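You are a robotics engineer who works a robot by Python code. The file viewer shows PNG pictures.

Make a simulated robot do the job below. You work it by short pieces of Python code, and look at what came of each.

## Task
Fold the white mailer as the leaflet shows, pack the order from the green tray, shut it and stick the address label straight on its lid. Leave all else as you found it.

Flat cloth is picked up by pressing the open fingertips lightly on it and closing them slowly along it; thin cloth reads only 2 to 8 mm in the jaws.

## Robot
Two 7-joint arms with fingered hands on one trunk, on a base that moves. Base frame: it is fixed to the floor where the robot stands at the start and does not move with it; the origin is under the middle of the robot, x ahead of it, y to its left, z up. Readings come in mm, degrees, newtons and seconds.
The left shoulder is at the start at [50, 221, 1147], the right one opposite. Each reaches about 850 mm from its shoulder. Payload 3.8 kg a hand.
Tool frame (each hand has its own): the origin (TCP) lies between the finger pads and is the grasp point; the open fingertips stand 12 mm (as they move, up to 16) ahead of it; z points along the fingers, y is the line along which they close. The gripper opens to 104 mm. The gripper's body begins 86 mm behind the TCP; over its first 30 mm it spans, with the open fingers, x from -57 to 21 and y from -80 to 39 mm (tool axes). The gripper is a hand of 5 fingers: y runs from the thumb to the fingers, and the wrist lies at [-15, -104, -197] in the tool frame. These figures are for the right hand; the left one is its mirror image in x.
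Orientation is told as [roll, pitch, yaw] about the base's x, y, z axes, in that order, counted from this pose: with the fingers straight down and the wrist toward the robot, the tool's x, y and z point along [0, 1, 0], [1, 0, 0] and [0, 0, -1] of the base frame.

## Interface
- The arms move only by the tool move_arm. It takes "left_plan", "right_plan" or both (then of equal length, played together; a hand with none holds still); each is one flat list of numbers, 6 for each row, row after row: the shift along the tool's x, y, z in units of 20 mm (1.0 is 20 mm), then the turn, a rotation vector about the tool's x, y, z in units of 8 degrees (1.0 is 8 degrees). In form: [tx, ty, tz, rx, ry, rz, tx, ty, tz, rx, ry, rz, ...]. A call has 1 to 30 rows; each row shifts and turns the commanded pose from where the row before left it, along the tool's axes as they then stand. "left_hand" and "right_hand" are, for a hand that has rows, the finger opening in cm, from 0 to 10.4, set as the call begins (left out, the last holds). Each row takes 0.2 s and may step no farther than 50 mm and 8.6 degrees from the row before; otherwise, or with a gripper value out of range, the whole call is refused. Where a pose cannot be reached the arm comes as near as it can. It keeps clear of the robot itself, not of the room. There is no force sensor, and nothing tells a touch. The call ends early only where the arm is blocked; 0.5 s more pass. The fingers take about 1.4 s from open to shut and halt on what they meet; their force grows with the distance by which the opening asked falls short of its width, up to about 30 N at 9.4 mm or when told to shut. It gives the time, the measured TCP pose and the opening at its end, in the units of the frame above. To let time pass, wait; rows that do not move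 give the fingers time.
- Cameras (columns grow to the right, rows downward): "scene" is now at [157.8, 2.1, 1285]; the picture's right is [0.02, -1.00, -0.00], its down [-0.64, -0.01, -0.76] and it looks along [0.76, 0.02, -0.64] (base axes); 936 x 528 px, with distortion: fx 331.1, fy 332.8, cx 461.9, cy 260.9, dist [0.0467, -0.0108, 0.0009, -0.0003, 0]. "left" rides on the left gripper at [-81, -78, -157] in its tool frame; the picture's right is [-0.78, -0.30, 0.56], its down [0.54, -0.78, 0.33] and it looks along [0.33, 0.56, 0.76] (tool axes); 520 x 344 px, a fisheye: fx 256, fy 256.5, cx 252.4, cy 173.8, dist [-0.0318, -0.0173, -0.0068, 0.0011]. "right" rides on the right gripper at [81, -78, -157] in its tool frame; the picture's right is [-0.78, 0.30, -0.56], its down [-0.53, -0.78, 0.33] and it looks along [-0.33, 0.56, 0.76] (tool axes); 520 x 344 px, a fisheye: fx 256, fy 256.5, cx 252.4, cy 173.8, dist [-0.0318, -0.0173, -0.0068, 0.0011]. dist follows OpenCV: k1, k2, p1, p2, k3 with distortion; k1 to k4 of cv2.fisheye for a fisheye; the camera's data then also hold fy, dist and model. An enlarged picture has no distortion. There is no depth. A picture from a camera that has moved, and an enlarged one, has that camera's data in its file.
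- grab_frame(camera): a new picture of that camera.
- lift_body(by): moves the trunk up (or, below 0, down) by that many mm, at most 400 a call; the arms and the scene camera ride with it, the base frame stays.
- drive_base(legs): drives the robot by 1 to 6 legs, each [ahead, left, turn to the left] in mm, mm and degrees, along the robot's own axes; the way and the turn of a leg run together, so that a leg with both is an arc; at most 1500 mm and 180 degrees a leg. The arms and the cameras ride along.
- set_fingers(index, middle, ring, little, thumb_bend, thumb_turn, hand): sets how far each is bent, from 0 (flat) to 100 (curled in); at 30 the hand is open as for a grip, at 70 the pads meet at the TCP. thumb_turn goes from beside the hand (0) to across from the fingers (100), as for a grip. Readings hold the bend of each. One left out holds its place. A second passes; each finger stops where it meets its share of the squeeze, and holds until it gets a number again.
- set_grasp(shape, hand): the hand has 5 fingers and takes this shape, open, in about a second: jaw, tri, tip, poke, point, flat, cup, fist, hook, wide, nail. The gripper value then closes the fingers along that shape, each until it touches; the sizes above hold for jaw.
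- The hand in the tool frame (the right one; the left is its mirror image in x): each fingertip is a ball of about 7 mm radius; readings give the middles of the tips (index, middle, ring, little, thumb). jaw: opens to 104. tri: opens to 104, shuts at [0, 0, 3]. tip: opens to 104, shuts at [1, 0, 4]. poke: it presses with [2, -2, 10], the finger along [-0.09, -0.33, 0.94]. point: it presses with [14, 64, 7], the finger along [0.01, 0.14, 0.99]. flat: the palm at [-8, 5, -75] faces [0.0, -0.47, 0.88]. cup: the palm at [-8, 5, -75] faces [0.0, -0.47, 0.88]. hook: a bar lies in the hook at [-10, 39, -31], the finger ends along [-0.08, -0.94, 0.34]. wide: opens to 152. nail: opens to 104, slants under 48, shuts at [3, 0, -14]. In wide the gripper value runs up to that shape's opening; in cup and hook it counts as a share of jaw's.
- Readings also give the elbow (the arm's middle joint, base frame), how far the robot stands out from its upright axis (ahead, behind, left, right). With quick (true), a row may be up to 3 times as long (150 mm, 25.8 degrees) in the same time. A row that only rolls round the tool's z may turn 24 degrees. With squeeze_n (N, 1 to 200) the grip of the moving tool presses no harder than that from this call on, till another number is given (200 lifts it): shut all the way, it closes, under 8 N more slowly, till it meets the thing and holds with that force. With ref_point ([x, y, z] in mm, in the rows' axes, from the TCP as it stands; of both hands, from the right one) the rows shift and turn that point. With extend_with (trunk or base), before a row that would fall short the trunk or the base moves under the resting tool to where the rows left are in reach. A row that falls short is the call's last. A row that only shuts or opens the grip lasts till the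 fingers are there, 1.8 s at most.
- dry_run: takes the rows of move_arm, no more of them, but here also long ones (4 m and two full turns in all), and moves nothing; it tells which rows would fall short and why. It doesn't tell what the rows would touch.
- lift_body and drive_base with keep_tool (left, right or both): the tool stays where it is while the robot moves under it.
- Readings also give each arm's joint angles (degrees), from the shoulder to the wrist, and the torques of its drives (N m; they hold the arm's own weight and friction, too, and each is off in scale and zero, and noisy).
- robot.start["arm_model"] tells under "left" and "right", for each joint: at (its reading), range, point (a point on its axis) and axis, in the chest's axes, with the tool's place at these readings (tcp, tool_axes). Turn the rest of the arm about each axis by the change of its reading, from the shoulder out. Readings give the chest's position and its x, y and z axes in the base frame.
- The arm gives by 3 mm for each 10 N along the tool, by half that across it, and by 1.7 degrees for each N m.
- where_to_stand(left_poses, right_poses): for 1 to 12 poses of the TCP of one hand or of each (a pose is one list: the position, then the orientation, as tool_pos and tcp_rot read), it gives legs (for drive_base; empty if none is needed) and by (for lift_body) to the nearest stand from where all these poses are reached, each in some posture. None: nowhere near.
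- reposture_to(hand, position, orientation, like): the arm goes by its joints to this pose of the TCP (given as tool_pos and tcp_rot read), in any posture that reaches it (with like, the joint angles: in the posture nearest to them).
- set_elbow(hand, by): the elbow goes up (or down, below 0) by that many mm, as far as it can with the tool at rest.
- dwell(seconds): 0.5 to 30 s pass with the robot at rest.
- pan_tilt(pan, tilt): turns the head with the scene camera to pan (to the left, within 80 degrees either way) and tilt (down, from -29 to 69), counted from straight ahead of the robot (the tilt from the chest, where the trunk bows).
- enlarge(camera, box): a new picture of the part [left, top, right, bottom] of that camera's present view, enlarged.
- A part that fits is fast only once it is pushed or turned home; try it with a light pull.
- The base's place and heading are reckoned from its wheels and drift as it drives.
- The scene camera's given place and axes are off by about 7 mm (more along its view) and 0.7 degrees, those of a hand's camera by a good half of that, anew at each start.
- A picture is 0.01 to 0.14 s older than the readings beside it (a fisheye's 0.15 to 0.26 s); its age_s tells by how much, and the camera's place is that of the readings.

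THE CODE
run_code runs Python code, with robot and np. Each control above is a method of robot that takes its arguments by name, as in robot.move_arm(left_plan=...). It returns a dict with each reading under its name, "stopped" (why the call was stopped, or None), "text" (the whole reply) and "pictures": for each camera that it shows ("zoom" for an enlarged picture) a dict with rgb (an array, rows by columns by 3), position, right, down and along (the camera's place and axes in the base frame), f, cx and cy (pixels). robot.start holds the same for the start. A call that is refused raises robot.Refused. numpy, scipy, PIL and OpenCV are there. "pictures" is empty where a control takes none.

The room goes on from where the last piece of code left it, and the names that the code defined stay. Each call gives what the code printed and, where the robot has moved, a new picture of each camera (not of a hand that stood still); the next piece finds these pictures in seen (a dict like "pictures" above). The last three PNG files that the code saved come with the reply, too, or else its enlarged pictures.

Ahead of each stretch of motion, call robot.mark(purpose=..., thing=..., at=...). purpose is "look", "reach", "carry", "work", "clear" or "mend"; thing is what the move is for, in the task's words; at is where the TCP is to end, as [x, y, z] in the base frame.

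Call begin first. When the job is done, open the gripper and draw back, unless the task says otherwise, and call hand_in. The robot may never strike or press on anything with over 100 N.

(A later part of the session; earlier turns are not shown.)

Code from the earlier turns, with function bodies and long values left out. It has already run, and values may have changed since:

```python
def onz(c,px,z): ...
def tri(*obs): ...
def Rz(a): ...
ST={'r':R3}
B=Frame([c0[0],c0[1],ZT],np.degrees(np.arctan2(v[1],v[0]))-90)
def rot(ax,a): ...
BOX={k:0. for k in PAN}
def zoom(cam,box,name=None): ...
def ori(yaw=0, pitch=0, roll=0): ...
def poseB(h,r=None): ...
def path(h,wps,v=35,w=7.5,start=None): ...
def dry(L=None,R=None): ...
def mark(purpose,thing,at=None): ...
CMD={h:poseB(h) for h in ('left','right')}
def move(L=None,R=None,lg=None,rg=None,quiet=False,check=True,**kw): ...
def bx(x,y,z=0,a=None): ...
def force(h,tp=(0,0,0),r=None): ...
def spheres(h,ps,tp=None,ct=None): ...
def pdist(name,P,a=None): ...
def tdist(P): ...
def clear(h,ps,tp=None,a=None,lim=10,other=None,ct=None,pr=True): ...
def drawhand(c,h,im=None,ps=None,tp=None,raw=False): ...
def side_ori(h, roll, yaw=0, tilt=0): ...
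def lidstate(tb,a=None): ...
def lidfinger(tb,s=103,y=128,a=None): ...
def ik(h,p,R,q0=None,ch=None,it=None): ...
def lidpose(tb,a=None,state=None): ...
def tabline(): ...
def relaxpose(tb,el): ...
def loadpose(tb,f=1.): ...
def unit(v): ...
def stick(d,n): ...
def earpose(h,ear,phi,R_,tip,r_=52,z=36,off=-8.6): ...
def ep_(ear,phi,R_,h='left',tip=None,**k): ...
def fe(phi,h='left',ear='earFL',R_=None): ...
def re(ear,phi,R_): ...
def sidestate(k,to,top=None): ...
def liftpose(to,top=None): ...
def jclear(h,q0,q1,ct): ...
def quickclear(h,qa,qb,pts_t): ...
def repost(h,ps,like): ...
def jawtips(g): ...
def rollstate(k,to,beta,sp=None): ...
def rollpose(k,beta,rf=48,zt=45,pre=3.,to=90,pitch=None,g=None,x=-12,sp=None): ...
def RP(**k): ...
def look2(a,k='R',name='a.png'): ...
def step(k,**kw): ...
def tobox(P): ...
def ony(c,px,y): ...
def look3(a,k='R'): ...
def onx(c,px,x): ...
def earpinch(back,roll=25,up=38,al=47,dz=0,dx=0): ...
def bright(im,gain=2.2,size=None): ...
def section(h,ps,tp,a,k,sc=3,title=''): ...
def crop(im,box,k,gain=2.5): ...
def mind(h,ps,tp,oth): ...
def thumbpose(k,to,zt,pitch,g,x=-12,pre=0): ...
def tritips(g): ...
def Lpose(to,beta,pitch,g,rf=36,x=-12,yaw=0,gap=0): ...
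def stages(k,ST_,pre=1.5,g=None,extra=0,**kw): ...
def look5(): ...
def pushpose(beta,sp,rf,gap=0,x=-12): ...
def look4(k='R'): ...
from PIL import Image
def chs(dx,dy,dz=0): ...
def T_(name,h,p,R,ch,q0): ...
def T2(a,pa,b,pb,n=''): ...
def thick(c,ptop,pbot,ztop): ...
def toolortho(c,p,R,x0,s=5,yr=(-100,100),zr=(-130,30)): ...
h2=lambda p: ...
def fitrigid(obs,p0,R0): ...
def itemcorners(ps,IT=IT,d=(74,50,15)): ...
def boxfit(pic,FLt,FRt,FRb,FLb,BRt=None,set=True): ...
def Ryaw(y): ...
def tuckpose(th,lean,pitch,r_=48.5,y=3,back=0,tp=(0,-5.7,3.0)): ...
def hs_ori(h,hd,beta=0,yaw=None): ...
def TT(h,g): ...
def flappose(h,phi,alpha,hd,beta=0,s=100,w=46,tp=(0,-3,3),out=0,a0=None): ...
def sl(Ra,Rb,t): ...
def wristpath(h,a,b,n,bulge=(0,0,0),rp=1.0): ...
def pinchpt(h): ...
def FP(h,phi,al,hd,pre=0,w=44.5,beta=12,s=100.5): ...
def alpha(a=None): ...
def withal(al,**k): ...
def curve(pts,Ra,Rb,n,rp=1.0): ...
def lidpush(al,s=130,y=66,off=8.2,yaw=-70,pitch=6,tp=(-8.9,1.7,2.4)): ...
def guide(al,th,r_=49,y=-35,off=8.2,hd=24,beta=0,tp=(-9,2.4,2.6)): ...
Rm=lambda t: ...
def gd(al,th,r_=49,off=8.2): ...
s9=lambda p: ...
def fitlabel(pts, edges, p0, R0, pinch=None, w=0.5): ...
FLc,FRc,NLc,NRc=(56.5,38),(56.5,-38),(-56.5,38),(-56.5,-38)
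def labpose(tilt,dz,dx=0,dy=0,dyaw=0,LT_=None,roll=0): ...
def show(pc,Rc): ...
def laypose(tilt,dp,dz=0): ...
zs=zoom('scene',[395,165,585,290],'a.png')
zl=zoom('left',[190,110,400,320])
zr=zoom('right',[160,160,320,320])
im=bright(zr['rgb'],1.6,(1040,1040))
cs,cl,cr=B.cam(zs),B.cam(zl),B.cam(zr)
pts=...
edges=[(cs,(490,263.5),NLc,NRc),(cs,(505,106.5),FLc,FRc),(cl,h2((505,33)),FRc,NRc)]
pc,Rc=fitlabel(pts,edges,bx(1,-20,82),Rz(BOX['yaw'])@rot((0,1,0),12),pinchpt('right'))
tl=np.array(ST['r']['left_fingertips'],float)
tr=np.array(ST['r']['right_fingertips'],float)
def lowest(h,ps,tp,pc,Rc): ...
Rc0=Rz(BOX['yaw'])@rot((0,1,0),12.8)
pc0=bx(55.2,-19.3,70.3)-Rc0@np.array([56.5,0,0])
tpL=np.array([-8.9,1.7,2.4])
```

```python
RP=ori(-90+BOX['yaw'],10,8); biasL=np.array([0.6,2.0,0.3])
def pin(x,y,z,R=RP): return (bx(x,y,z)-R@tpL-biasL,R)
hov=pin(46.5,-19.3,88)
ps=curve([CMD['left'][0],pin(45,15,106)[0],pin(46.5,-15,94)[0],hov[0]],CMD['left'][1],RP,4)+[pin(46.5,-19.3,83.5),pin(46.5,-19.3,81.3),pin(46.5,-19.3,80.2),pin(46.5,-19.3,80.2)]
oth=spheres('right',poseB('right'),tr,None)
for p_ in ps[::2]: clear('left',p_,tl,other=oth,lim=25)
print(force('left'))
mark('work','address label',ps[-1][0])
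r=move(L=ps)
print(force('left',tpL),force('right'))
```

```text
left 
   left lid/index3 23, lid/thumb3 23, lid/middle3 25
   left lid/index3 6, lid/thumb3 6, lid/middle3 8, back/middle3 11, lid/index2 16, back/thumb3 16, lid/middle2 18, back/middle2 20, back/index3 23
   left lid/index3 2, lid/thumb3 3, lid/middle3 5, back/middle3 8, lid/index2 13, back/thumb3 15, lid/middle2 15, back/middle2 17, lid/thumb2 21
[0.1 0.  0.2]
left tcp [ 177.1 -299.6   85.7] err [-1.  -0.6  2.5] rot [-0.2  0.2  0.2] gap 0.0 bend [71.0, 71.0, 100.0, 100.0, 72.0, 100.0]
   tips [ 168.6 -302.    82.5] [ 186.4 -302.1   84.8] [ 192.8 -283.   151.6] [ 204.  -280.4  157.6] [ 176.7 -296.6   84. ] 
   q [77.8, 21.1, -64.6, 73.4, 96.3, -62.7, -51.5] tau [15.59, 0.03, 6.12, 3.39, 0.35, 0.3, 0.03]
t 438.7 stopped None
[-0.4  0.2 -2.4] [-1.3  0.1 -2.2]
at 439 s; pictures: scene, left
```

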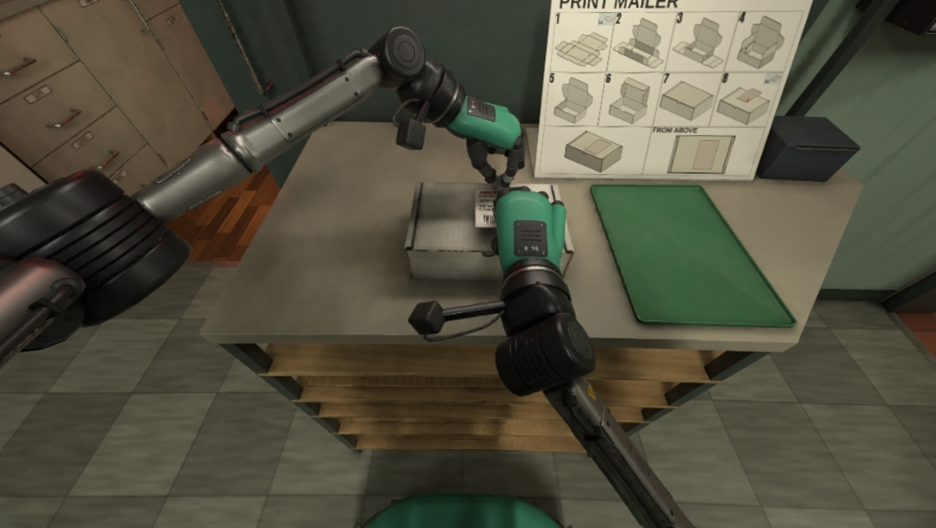

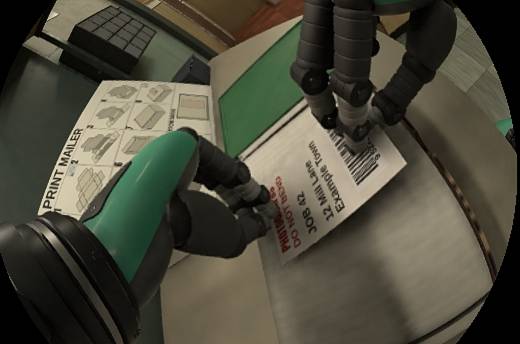

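```python
def sv(z,name,g=1.2):
    im=bright(z['rgb'],g,(1040,1040)); (Image.fromarray(im) if isinstance(im,np.ndarray) else im).save(name)
zs=zoom('scene',[395,165,585,290],'a.png')
zl=zoom('left',[220,85,420,285]); sv(zl,'b.png',1.3)
zr=zoom('right',[160,140,320,300]); sv(zr,'c.png',1.6)
```

```text
at 439 s; pictures: a.png, b.png, c.png
```

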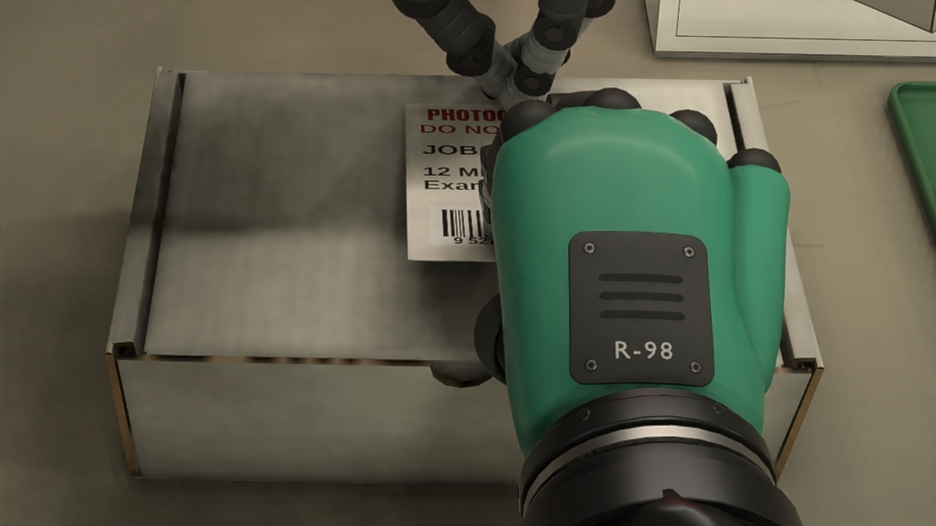

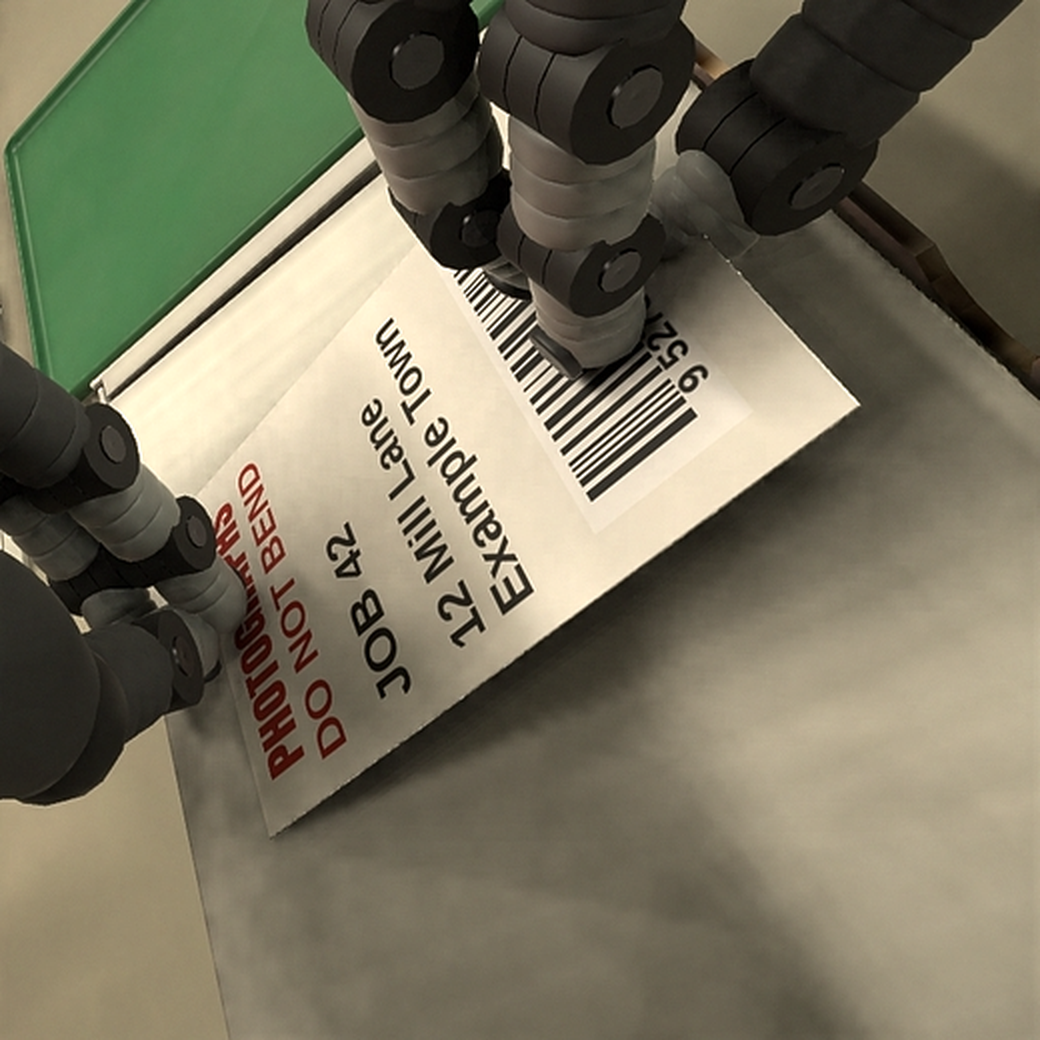

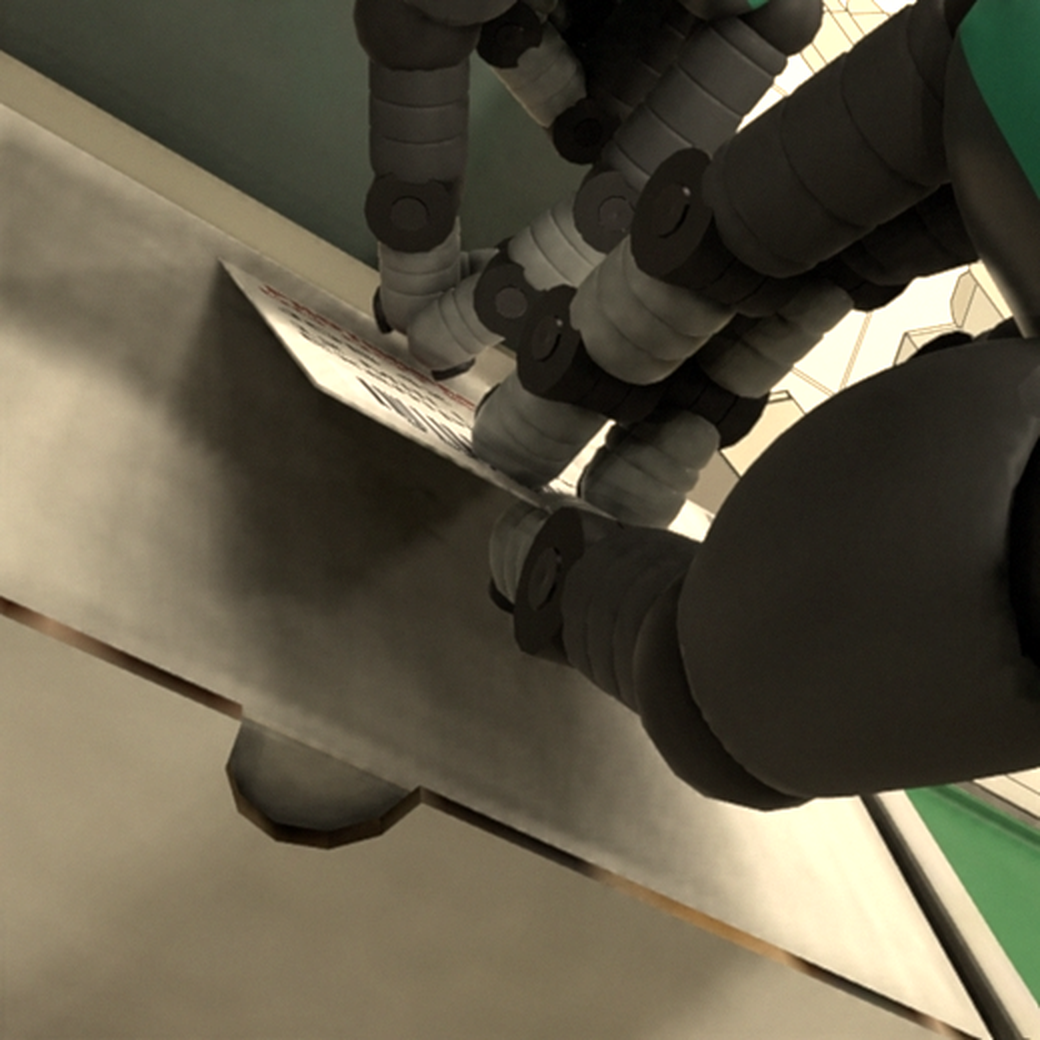

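```python
p0,R0_=CMD['right']; ex=Rz(BOX['yaw'])@np.array([1.,0,0]); ez=np.array([0,0,1.])
Rr_=[(p0-ex*d+ez*z_,R0_) for d,z_ in [(0,0),(0,0),(0,0),(2,0),(6,0),(11,0),(17,0),(23,1),(26,4)]]
Ll_=[pin(46.5,-19.3,z_) for z_ in [80.0,79.7,79.4,79.2,79.0,78.6,78.2,77.8,77.6]]
for p_ in Rr_[2::2]: clear('right',p_,TT('right',15),lim=14)
print(dry(Ll_,Rr_))
mark('clear','address label',Rr_[-1][0])
r=move(L=Ll_,R=Rr_,rg=1.5)
print(force('left',tpL),force('right'))
```

```text
right lid/thumb3 4, tuck/thumb3 9, tuck/thumb2 10, lid/thumb2 10, front/thumb2 10, front/thumb3 12
   right lid/thumb3 4, tuck/thumb3 7, front/thumb3 10, front/thumb2 11, lid/thumb2 12, tuck/thumb2 12
   right lid/thumb3 4, tuck/thumb3 4, front/thumb3 6
   right front/thumb3 9, lid/thumb3 10, tuck/thumb3 10
every row is in reach
left fingertips at the last pose, as now bent (base frame): [[639.0, 642.0, 929.0], [655.0, 635.0, 931.0], [668.0, 650.0, 999.0], [680.0, 648.0, 1005.0], [649.0, 643.0, 930.0]]
right fingertips at the last pose, as now bent (base frame): [[540.0, 694.0, 952.0], [533.0, 677.0, 953.0], [475.0, 683.0, 992.0], [466.0, 674.0, 996.0], [528.0, 689.0, 944.0]]
left tcp [ 179.3 -296.6   82.5] err [1.2 2.4 1.9] rot [-0.2 -0.   0.2] gap 0.0 bend [71.0, 71.0, 100.0, 100.0, 72.0, 100.0]
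   tips [ 170.9 -299.    79.2] [ 188.6 -299.1   81.6] [ 194.8 -280.   148.5] [ 206.  -277.4  154.5] [ 178.9 -293.6   80.8] 
   q [77.5, 21.3, -64.7, 73.8, 95.9, -62.3, -51.6] tau [16.04, -0.27, 5.73, 2.92, 0.16, 0.45, 0.04]
right tcp [  54.7 -299.8  101.7] err [0.8 2.7 2.5] rot [-0.2  0.  -0. ] gap 16.5 bend [65.0, 64.0, 95.0, 96.0, 63.0, 100.0]
   tips [  66.9 -291.1  110.6] [  67.9 -309.2  109.9] [   9.  -325.6  132.7] [   2.9 -337.7  135.9] [  46.  -299.7   87.5] 
   q [-1.5, 13.1, -41.7, 137.5, -55.0, -57.6, 48.1] tau [5.42, -3.23, 0.9, 7.67, -0.69, 0.89, -0.08]
t 441.8 stopped None
[ 0.6 -0.3 -3.2] [-0.4 -0.  -0.2]
at 442 s; pictures: scene, right
```

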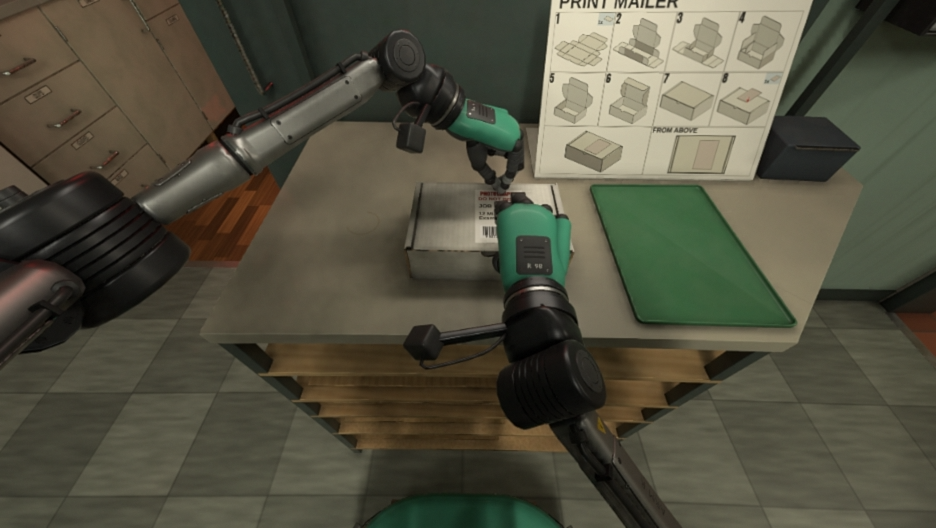

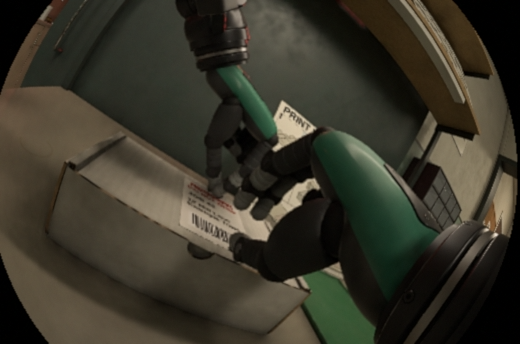

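```python
zs=zoom('scene',[395,165,585,290],'a.png')
zl=zoom('left',[220,85,420,285]); sv(zl,'b.png',1.3)
zr=zoom('right',[140,130,300,290]); sv(zr,'c.png',1.6)
```

```text
at 442 s; pictures: a.png, b.png, c.png
```

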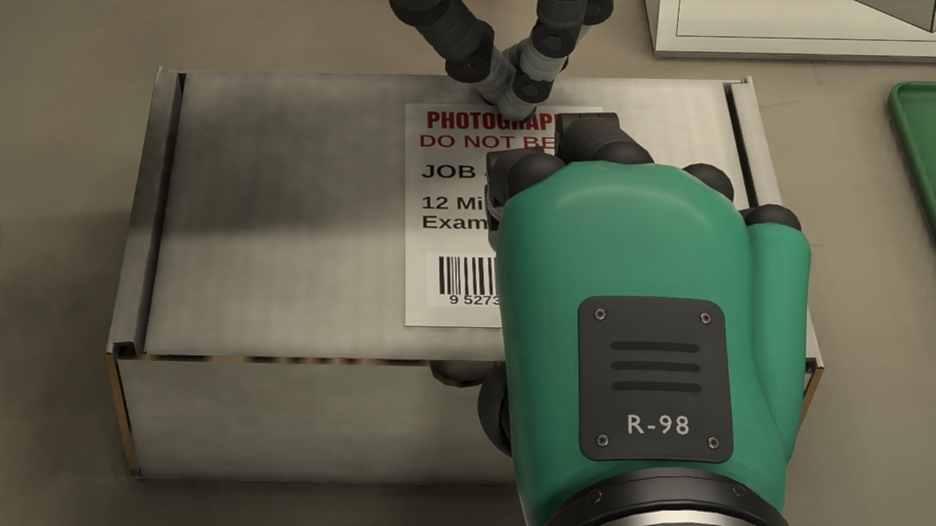

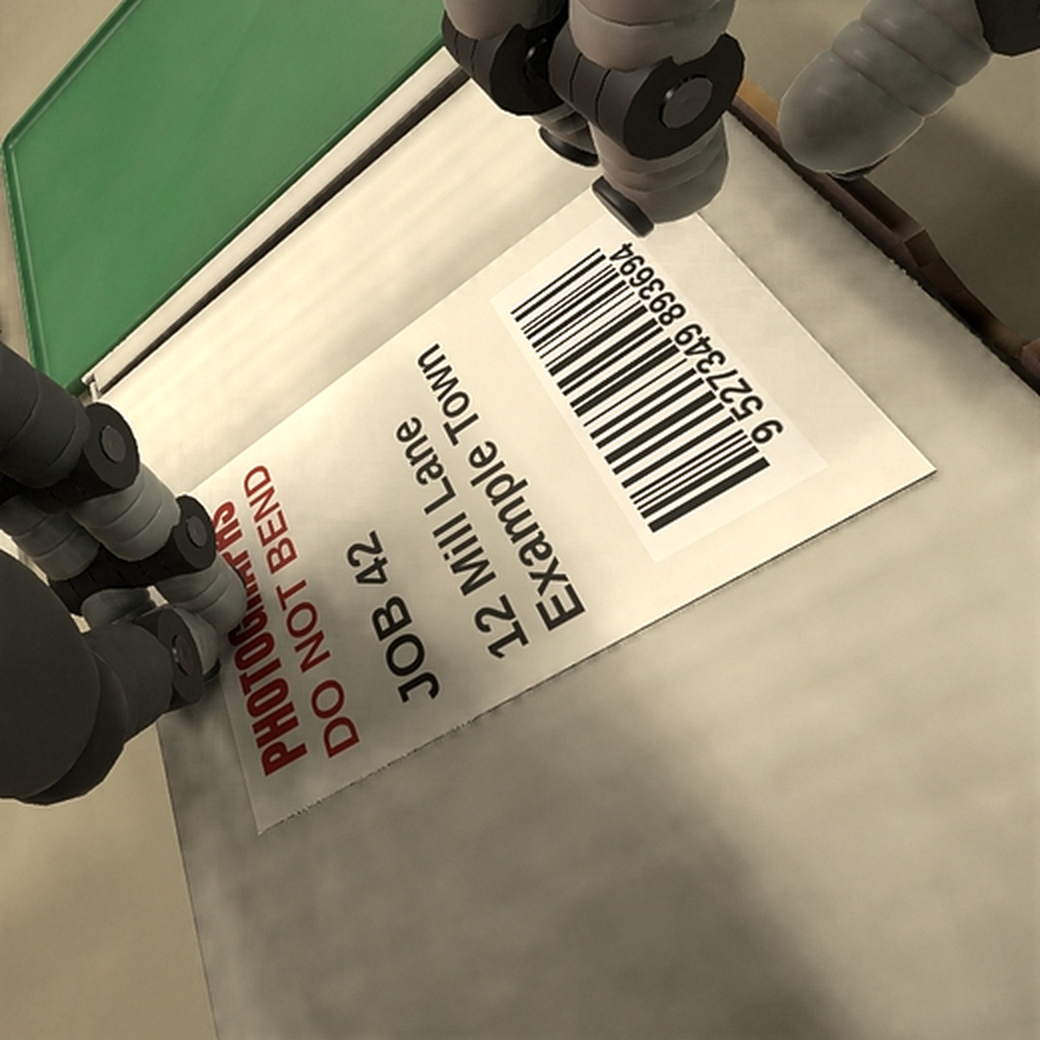

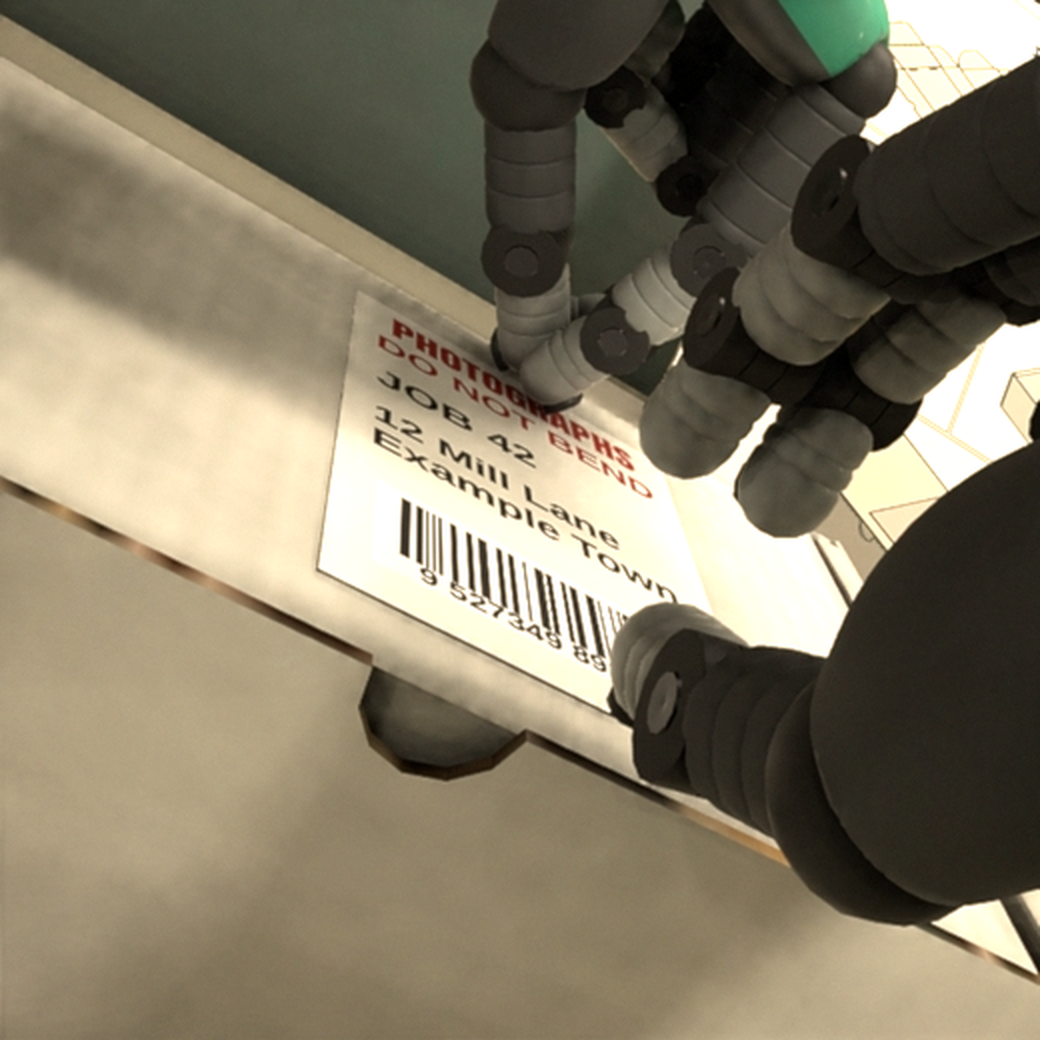

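```python
cs,cl,cr=B.cam(zs),B.cam(zl),B.cam(zr)
print('scene label',[tobox(onz(cs,p,z_)).round(1) for p,z_ in [((405,103),70),((603,107),70),((405.5,325.5),68),((500,327.5),68)]])
print('scene lid  ',[tobox(onz(cs,p,z_)).round(1) for p,z_ in [((186,72),70),((722,82),70),((146,352),67),((107,351.5),69.5),((823,367),69.5)]])
print('left label',[tobox(onz(cl,h2(p),z_)).round(1) for p,z_ in [((259,834),70),((937,470),68),((698,212),68),((590,185),68),((195,488),70)]])
print('left lid back',[tobox(onz(cl,h2(p),70)).round(1) for p in [(160,735),(215,1030)]])
print('right label',[tobox(onz(cr,h2(p),z_)).round(1) for p,z_ in [((357,291),70),((317,569),68),((607,712),68)]])
print('right front',[tobox(onz(cr,h2(p),69.5)).round(1) for p in [(5,490),(370,668),(530,741),(1038,985)]])
print(tri((cs,(405.5,325.5)),(cl,h2((937,470))),(cr,h2((317,569)))), tri((cs,(405,103)),(cl,h2((259,834))),(cr,h2((357,291)))))
```

```text
scene label [array([55.1, 19. , 70. ]), array([ 54.7, -57.2,  70. ]), array([-59.5,  18.5,  68. ]), array([-59.6, -13.1,  68. ])]
scene lid   [array([ 72. , 105.5,  70. ]), array([  71.3, -105.2,   70. ]), array([-72.8, 104.3,  67. ]), array([-75.1, 116.6,  69.5]), array([ -75.6, -117.4,   69.5])]
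left label [array([55.4, 20. , 70. ]), array([-57.1,  19.5,  68. ]), array([-57.1, -36.4,  68. ]), array([-47.7, -55.9,  68. ]), array([ 49.4, -54.9,  70. ])]
left lid back [array([72.9, -7.2, 70. ]), array([73.6, 45.3, 70. ])]
right label [array([54.5, 19. , 70. ]), array([-59.2,  18.3,  68. ]), array([-58.8, -27.2,  68. ])]
right front [array([-78.4,  55.5,  69.5]), array([-79. ,  10.7,  69.5]), array([-78.2, -11.8,  69.5]), array([-78.2, -98.7,  69.5])]
(array([  65.9, -262.8,   66.5]), [0.5, 0.5, 0.8]) (array([ 179.3, -260.9,   69.3]), [0.1, 0.5, 0.4])
at 442 s; pictures: none, as the robot has not moved
```

```python
W=[((67,-325,124),ori(-8,45)),((103,-390,160),ori(-14,38)),((132,-460,183),ori(-14,32)),((150,-520,195),ori(-10,28))]
Rr_=path('right',W,v=30,w=5)
n=len(Rr_); print(n)
zs_=[76.6,75.5,74.6]+[74.2]*(n-3)
Ll_=[pin(46.5,-19.3,z_) for z_ in zs_]
othL=spheres('left',poseB('left'),tl,None)
for i,p_ in enumerate(Rr_):
    clear('right',p_,TT('right',min(80,16+15*(i+2))),lim=20,other=othL)
t_=dry(Ll_,Rr_); print(t_[:300])
if 'fall short' not in t_:
    mark('work','address label',Ll_[-1][0])
    r=move(L=Ll_,R=Rr_,rg=8)
    print(force('left',tpL),force('right'))
```

```text
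11
   right front/thumb3 12, tuck/thumb3 13, lid/thumb3 13
   right front/thumb3 18, lid/thumb3 19, tuck/thumb3 19
   right 
   right 
   right 
   right 
   right 
   right 
   right 
   right 
   right 
every row is in reach
left fingertips at the last pose, as now bent (base frame): [[639.0, 642.0, 925.0], [655.0, 635.0, 928.0], [668.0, 650.0, 995.0], [680.0, 648.0, 1001.0], [649.0, 643.0, 927.0]]
right fingertips at the last pose, as now bent (base frame): [[552.0, 449.0, 1051.0], [543.0, 434.0, 
left tcp [ 179.3 -296.4   82.2] err [1.2 2.7 5. ] rot [-0.3 -0.1  0.2] gap 0.0 bend [71.0, 71.0, 100.0, 100.0, 73.0, 100.0]
   tips [ 171.9 -299.7   78.6] [ 188.6 -298.8   81.3] [ 194.7 -279.7  148.2] [ 205.9 -277.   154.2] [ 179.8 -294.6   81.2] 
   q [77.3, 21.4, -64.7, 73.7, 96.0, -62.1, -51.8] tau [13.32, -0.18, 4.45, 2.62, -0.14, -0.04, -0.03]
right tcp [ 150.5 -519.1  196.6] err [0.5 0.9 1.6] rot [ 0.2 -0.1 -0.2] gap 79.6 bend [39.0, 40.0, 95.0, 96.0, 40.0, 99.0]
   tips [ 194.3 -517.6  215. ] [ 191.1 -535.8  215.1] [ 114.2 -538.3  241.6] [ 107.5 -549.3  246.8] [ 110.2 -511.9  170.9] 
   q [29.5, 17.3, -0.4, 131.9, 1.9, -89.7, 17.3] tau [10.61, 1.73, 2.02, 4.9, -0.38, 1.3, -0.03]
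t 445.1 stopped None
[ 0.1 -0.3 -7. ] [ 1.3  0.  -0.5]
at 445 s; pictures: scene, right
```

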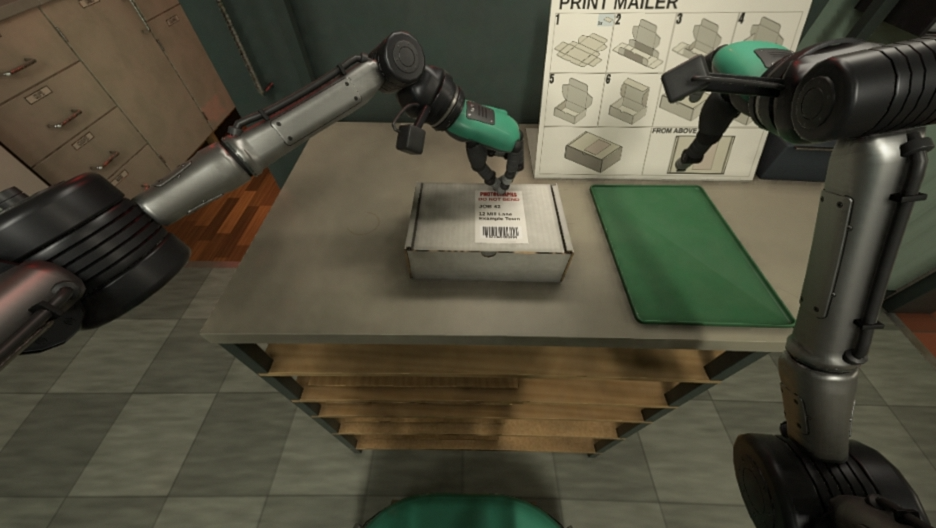

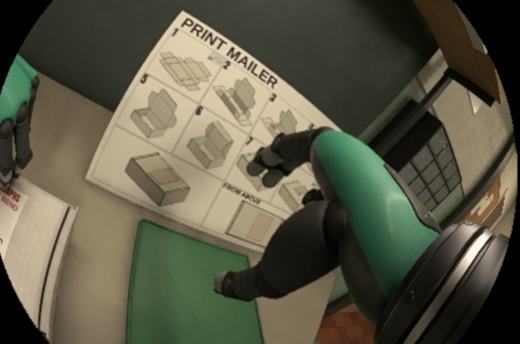

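```python
zs=zoom('scene',[395,165,585,290],'a.png')
zl=zoom('left',[220,85,420,285]); sv(zl,'b.png',1.3)
```

```text
at 445 s; pictures: a.png, b.png
```

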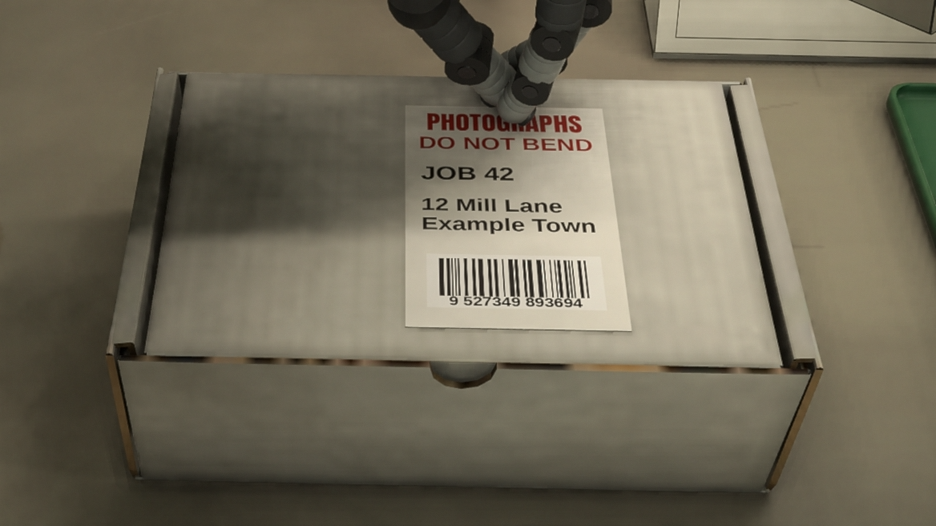

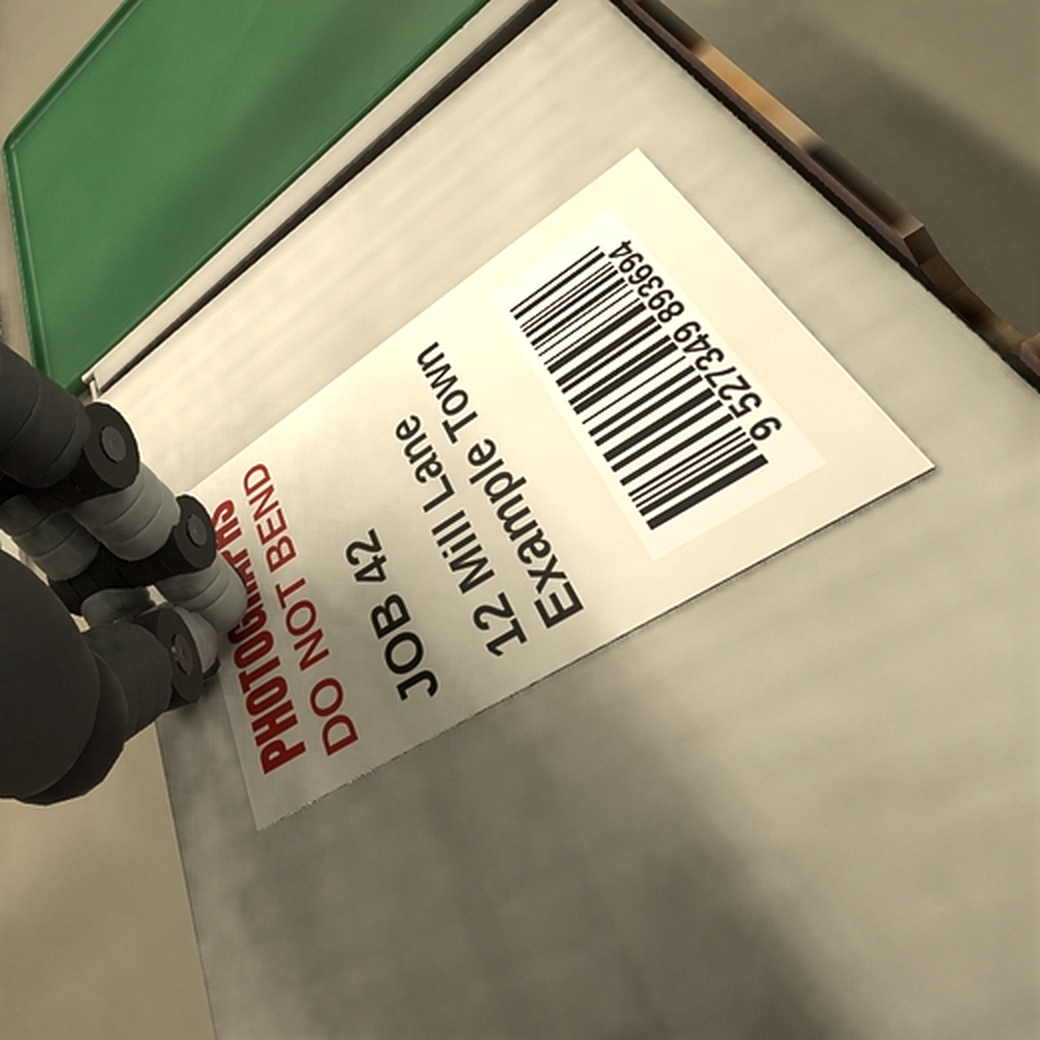

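```python
def zl_(x): return 70.3-4.5*(72-x)/145
def zpress(x,F): return 77.6-0.68*(F-3.2)-(69.5-zl_(x))
def hop(a,b,F=10,hold=2):
    a=np.array(a,float);b=np.array(b,float); zt=lambda x:zl_(x)+10.2
    out=[pin(a[0],a[1],zt(a[0])+1.5)]
    d=np.linalg.norm(b-a); us=[0.12,0.5,0.9] if d<62 else [0.08,0.35,0.68,0.93]
    for u in us:
        p=a+(b-a)*u; out.append(pin(p[0],p[1],zt(p[0])+5+16*u*(1-u)))
    out+=[pin(b[0],b[1],zt(b[0])+1),pin(b[0],b[1],zpress(b[0],F*0.6))]+[pin(b[0],b[1],zpress(b[0],F))]*hold
    return out
ps=hop((46.5,-19.3),(-3,-19.3),10,3)
print([tobox(p[0]).round(1) for p in ps])
mark('work','address label',ps[-1][0])
r=move(L=ps); print(force('left',tpL))
```

```text
[array([ 54.4, -19. ,  84.2]), array([ 48.4, -19. ,  89.2]), array([ 29.6, -19. ,  90.9]), array([  9.8, -19. ,  87.7]), array([  4.9, -19. ,  82.1]), array([  4.9, -19. ,  77.1]), array([  4.9, -19. ,  74.4]), array([  4.9, -19. ,  74.4]), array([  4.9, -19. ,  74.4])]
left tcp [ 128.6 -297.8   80.1] err [0.1 1.8 5.7] rot [-0.3 -0.1  0.1] gap 0.0 bend [71.0, 71.0, 100.0, 100.0, 73.0, 100.0]
   tips [ 121.2 -301.1   76.5] [ 137.9 -300.3   79.2] [ 144.  -281.1  146.1] [ 155.2 -278.5  152.1] [ 129.1 -296.    79.1] 
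   q [74.0, 28.0, -65.1, 88.9, 92.1, -59.8, -43.0] tau [12.03, 0.22, 4.43, 2.16, -0.38, 0.03, -0.03]
t 447.0 stopped None
[ 1.1 -0.7 -8.2]
at 447 s; pictures: scene, left
```

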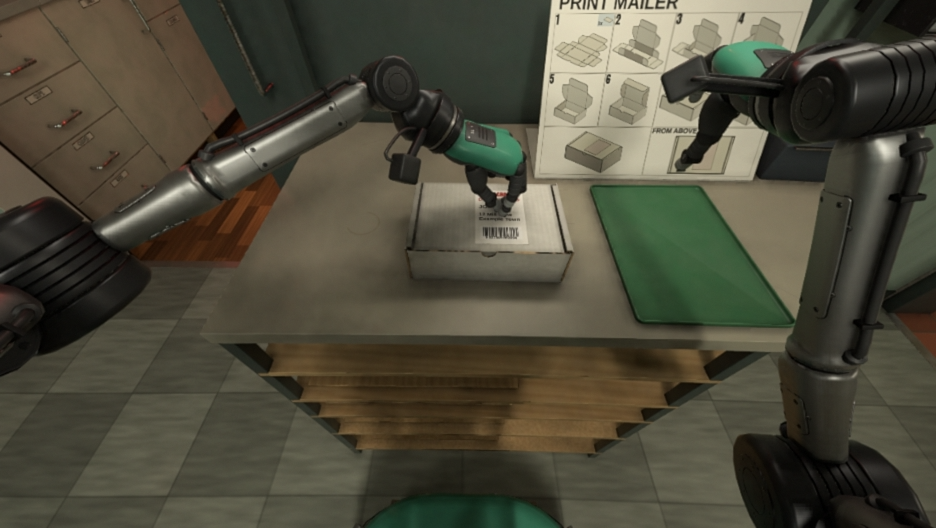

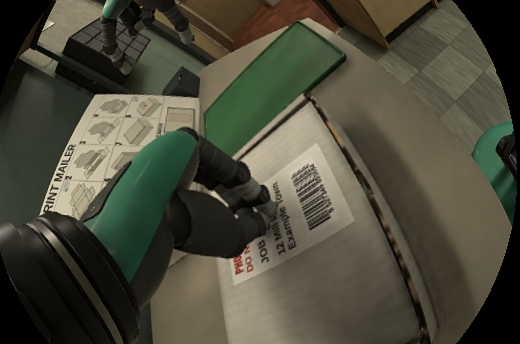

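```python
zs=zoom('scene',[395,165,585,290],'a.png')
zl=zoom('left',[200,110,400,310]); sv(zl,'b.png',1.2)
```

```text
at 447 s; pictures: a.png, b.png
```

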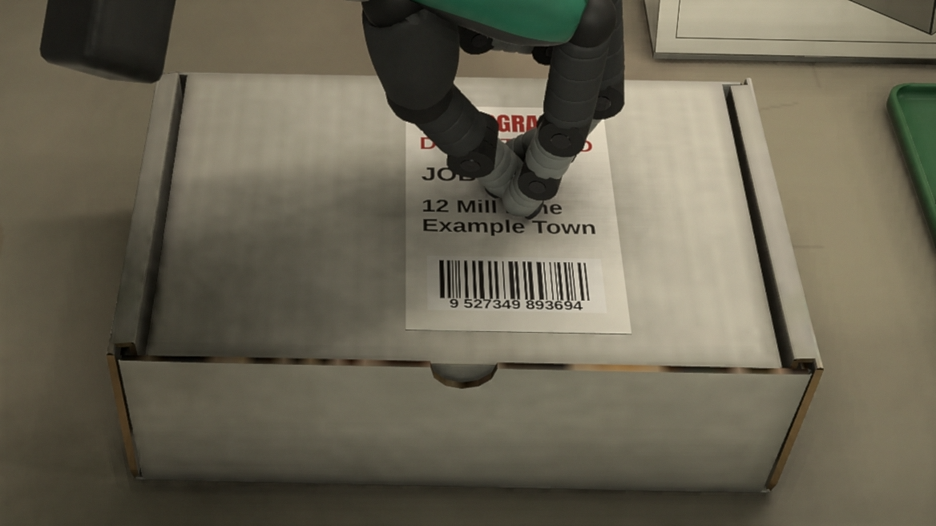

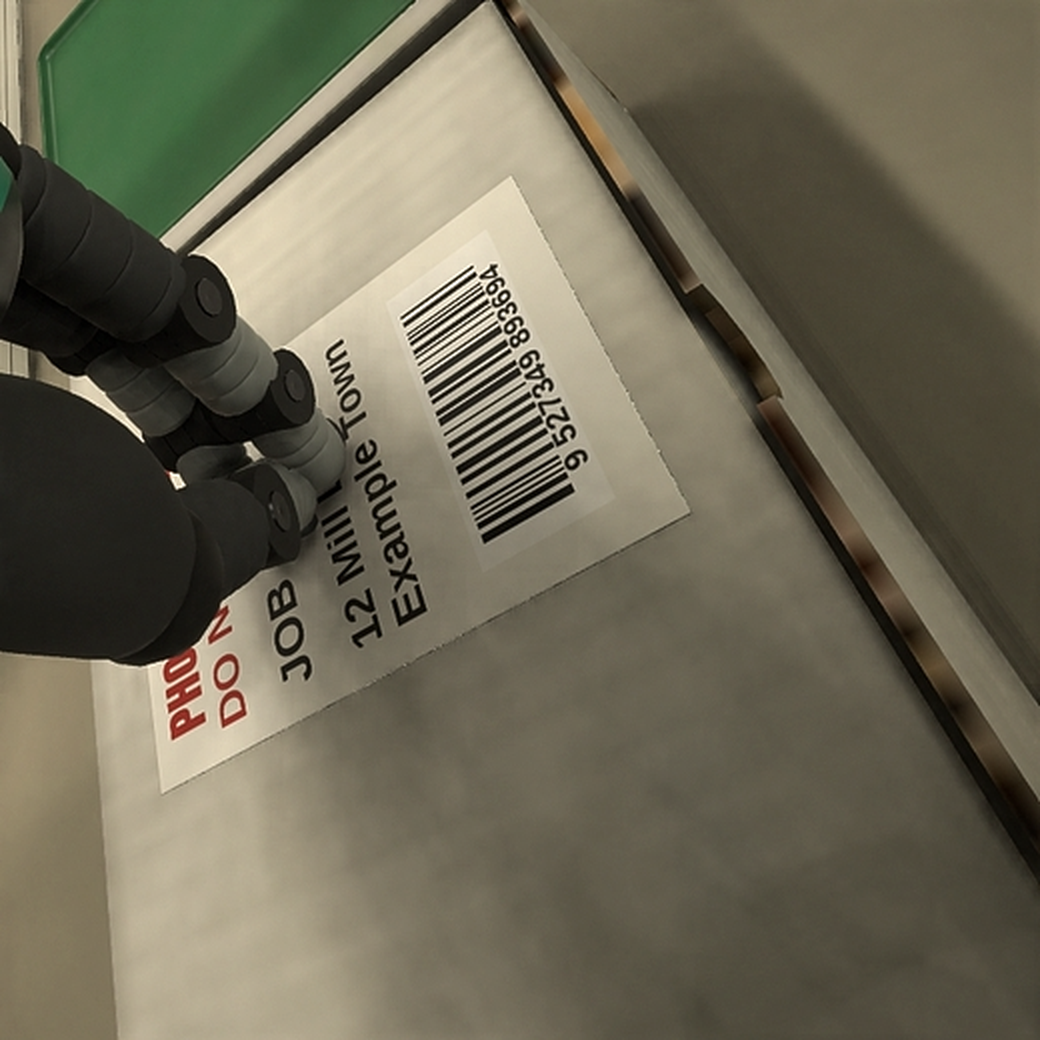

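```python
ps=hop((-3,-19.3),(-44,5),11,3)+hop((-44,5),(-44,-41),11,3)
mark('work','address label',ps[-1][0])
r=move(L=ps); print(force('left',tpL))
```

```text
left tcp [  89.4 -321.3   79.2] err [1.6 0.4 6.7] rot [-0.3 -0.3  0.2] gap 0.0 bend [71.0, 71.0, 100.0, 100.0, 73.0, 100.0]
   tips [  82.  -324.6   75.6] [  98.7 -323.8   78.4] [ 104.6 -304.6  145.2] [ 115.7 -302.   151.3] [  89.9 -319.5   78.2] 
   q [74.1, 29.7, -68.3, 98.0, 87.7, -56.5, -34.0] tau [10.56, -0.27, 3.6, 1.97, -0.1, -0.31, 0.0]
t 450.7 stopped None
[-0.5 -1.2 -9.6]
at 451 s; pictures: scene, left
```

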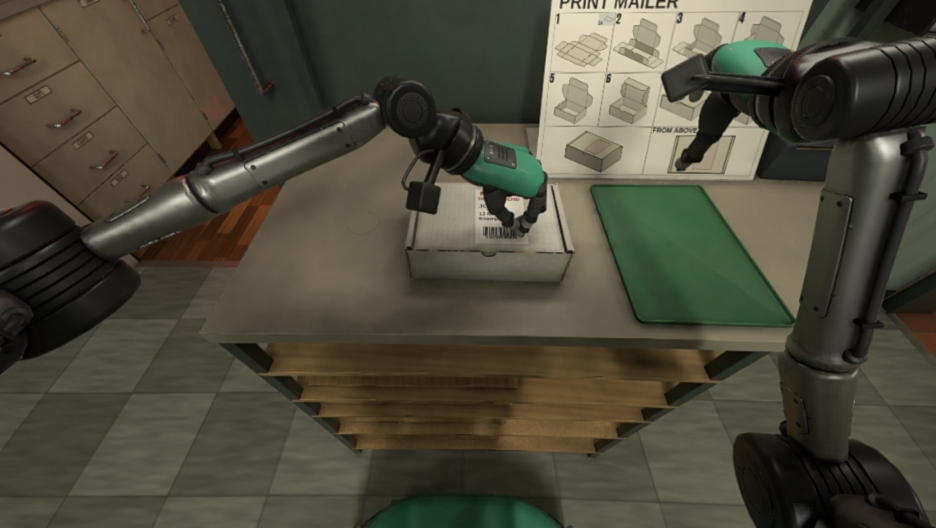

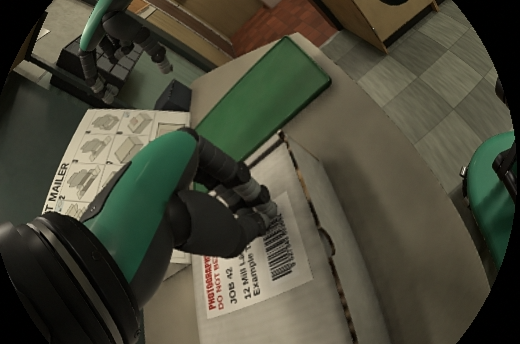

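```python
zs=zoom('scene',[395,165,585,290],'a.png')
zl=zoom('left',[185,160,365,340]); sv(zl,'b.png',1.2)
```

```text
at 451 s; pictures: a.png, b.png
```

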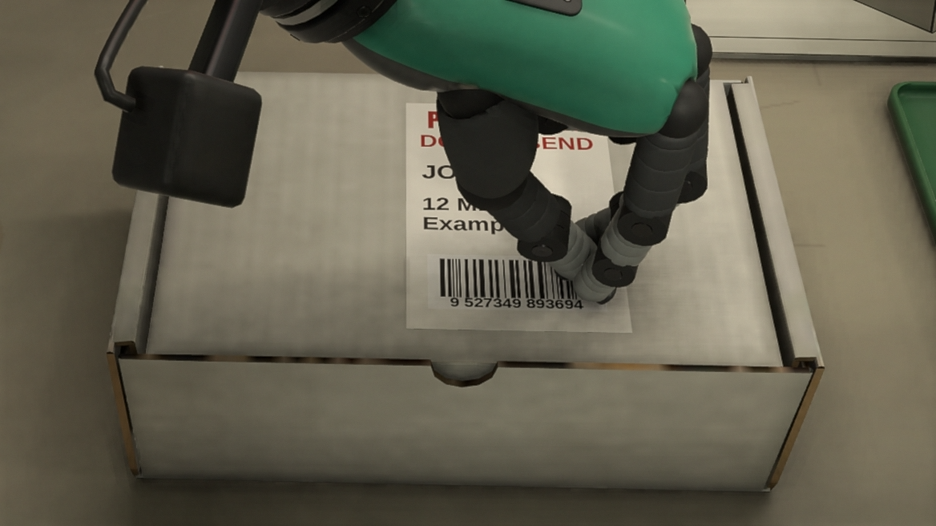

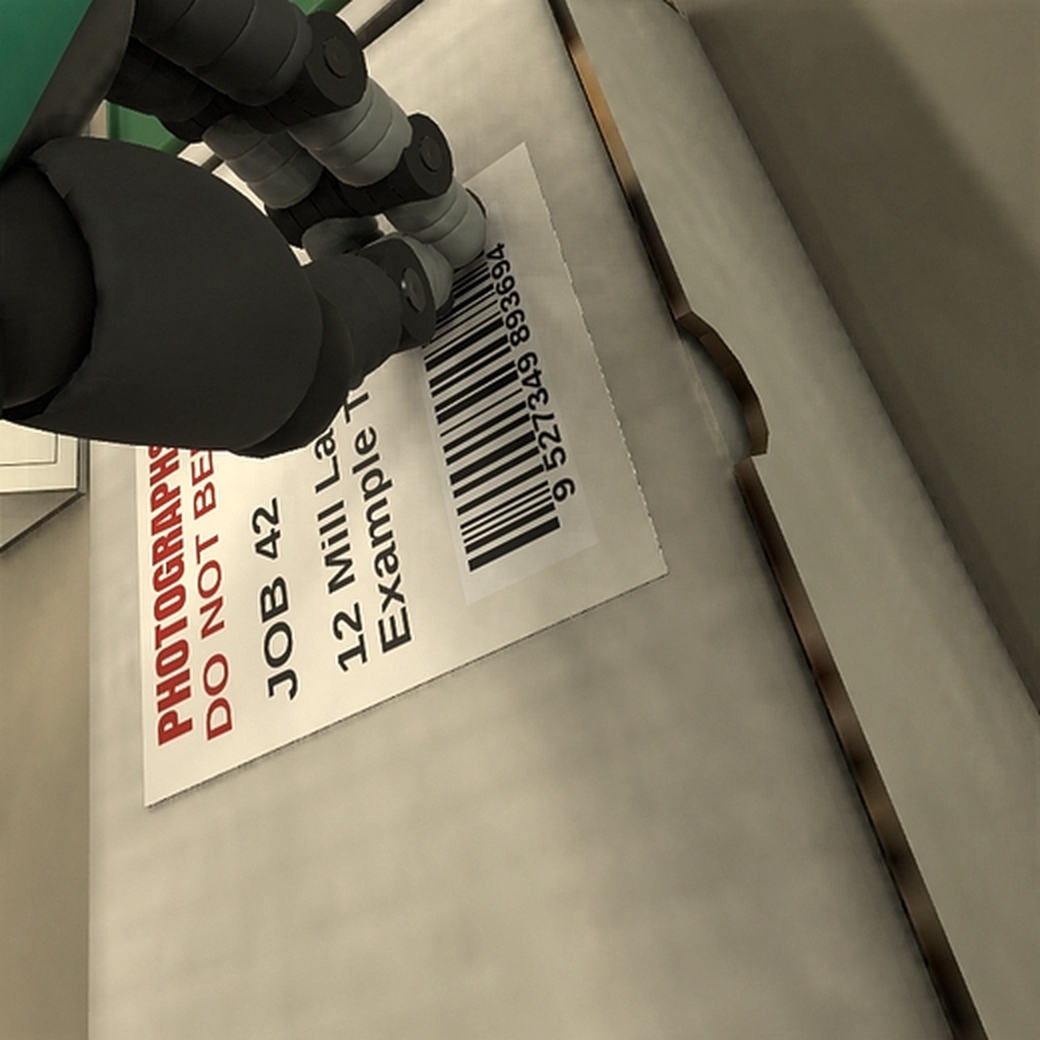

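```python
ps=hop((-44,-41),(41,-41),11.5,3)+hop((41,-41),(41,3),11.5,3)
mark('work','address label',ps[-1][0])
r=move(L=ps); print(force('left',tpL))
```

```text
left tcp [ 172.3 -275.2   81.7] err [-0.   1.5  6.9] rot [-0.4 -0.3  0.1] gap 0.0 bend [70.0, 71.0, 100.0, 100.0, 71.0, 100.0]
   tips [ 163.3 -278.9   77.6] [ 180.8 -277.5   80.7] [ 187.5 -258.5  147.7] [ 198.6 -255.8  153.7] [ 171.9 -273.5   79.5] 
   q [75.7, 25.1, -63.2, 77.1, 96.5, -62.9, -52.5] tau [11.79, 0.34, 2.76, 2.12, -0.37, -0.54, 0.04]
t 454.6 stopped None
[ -0.9   0.1 -10.1]
at 455 s; pictures: scene, left
```

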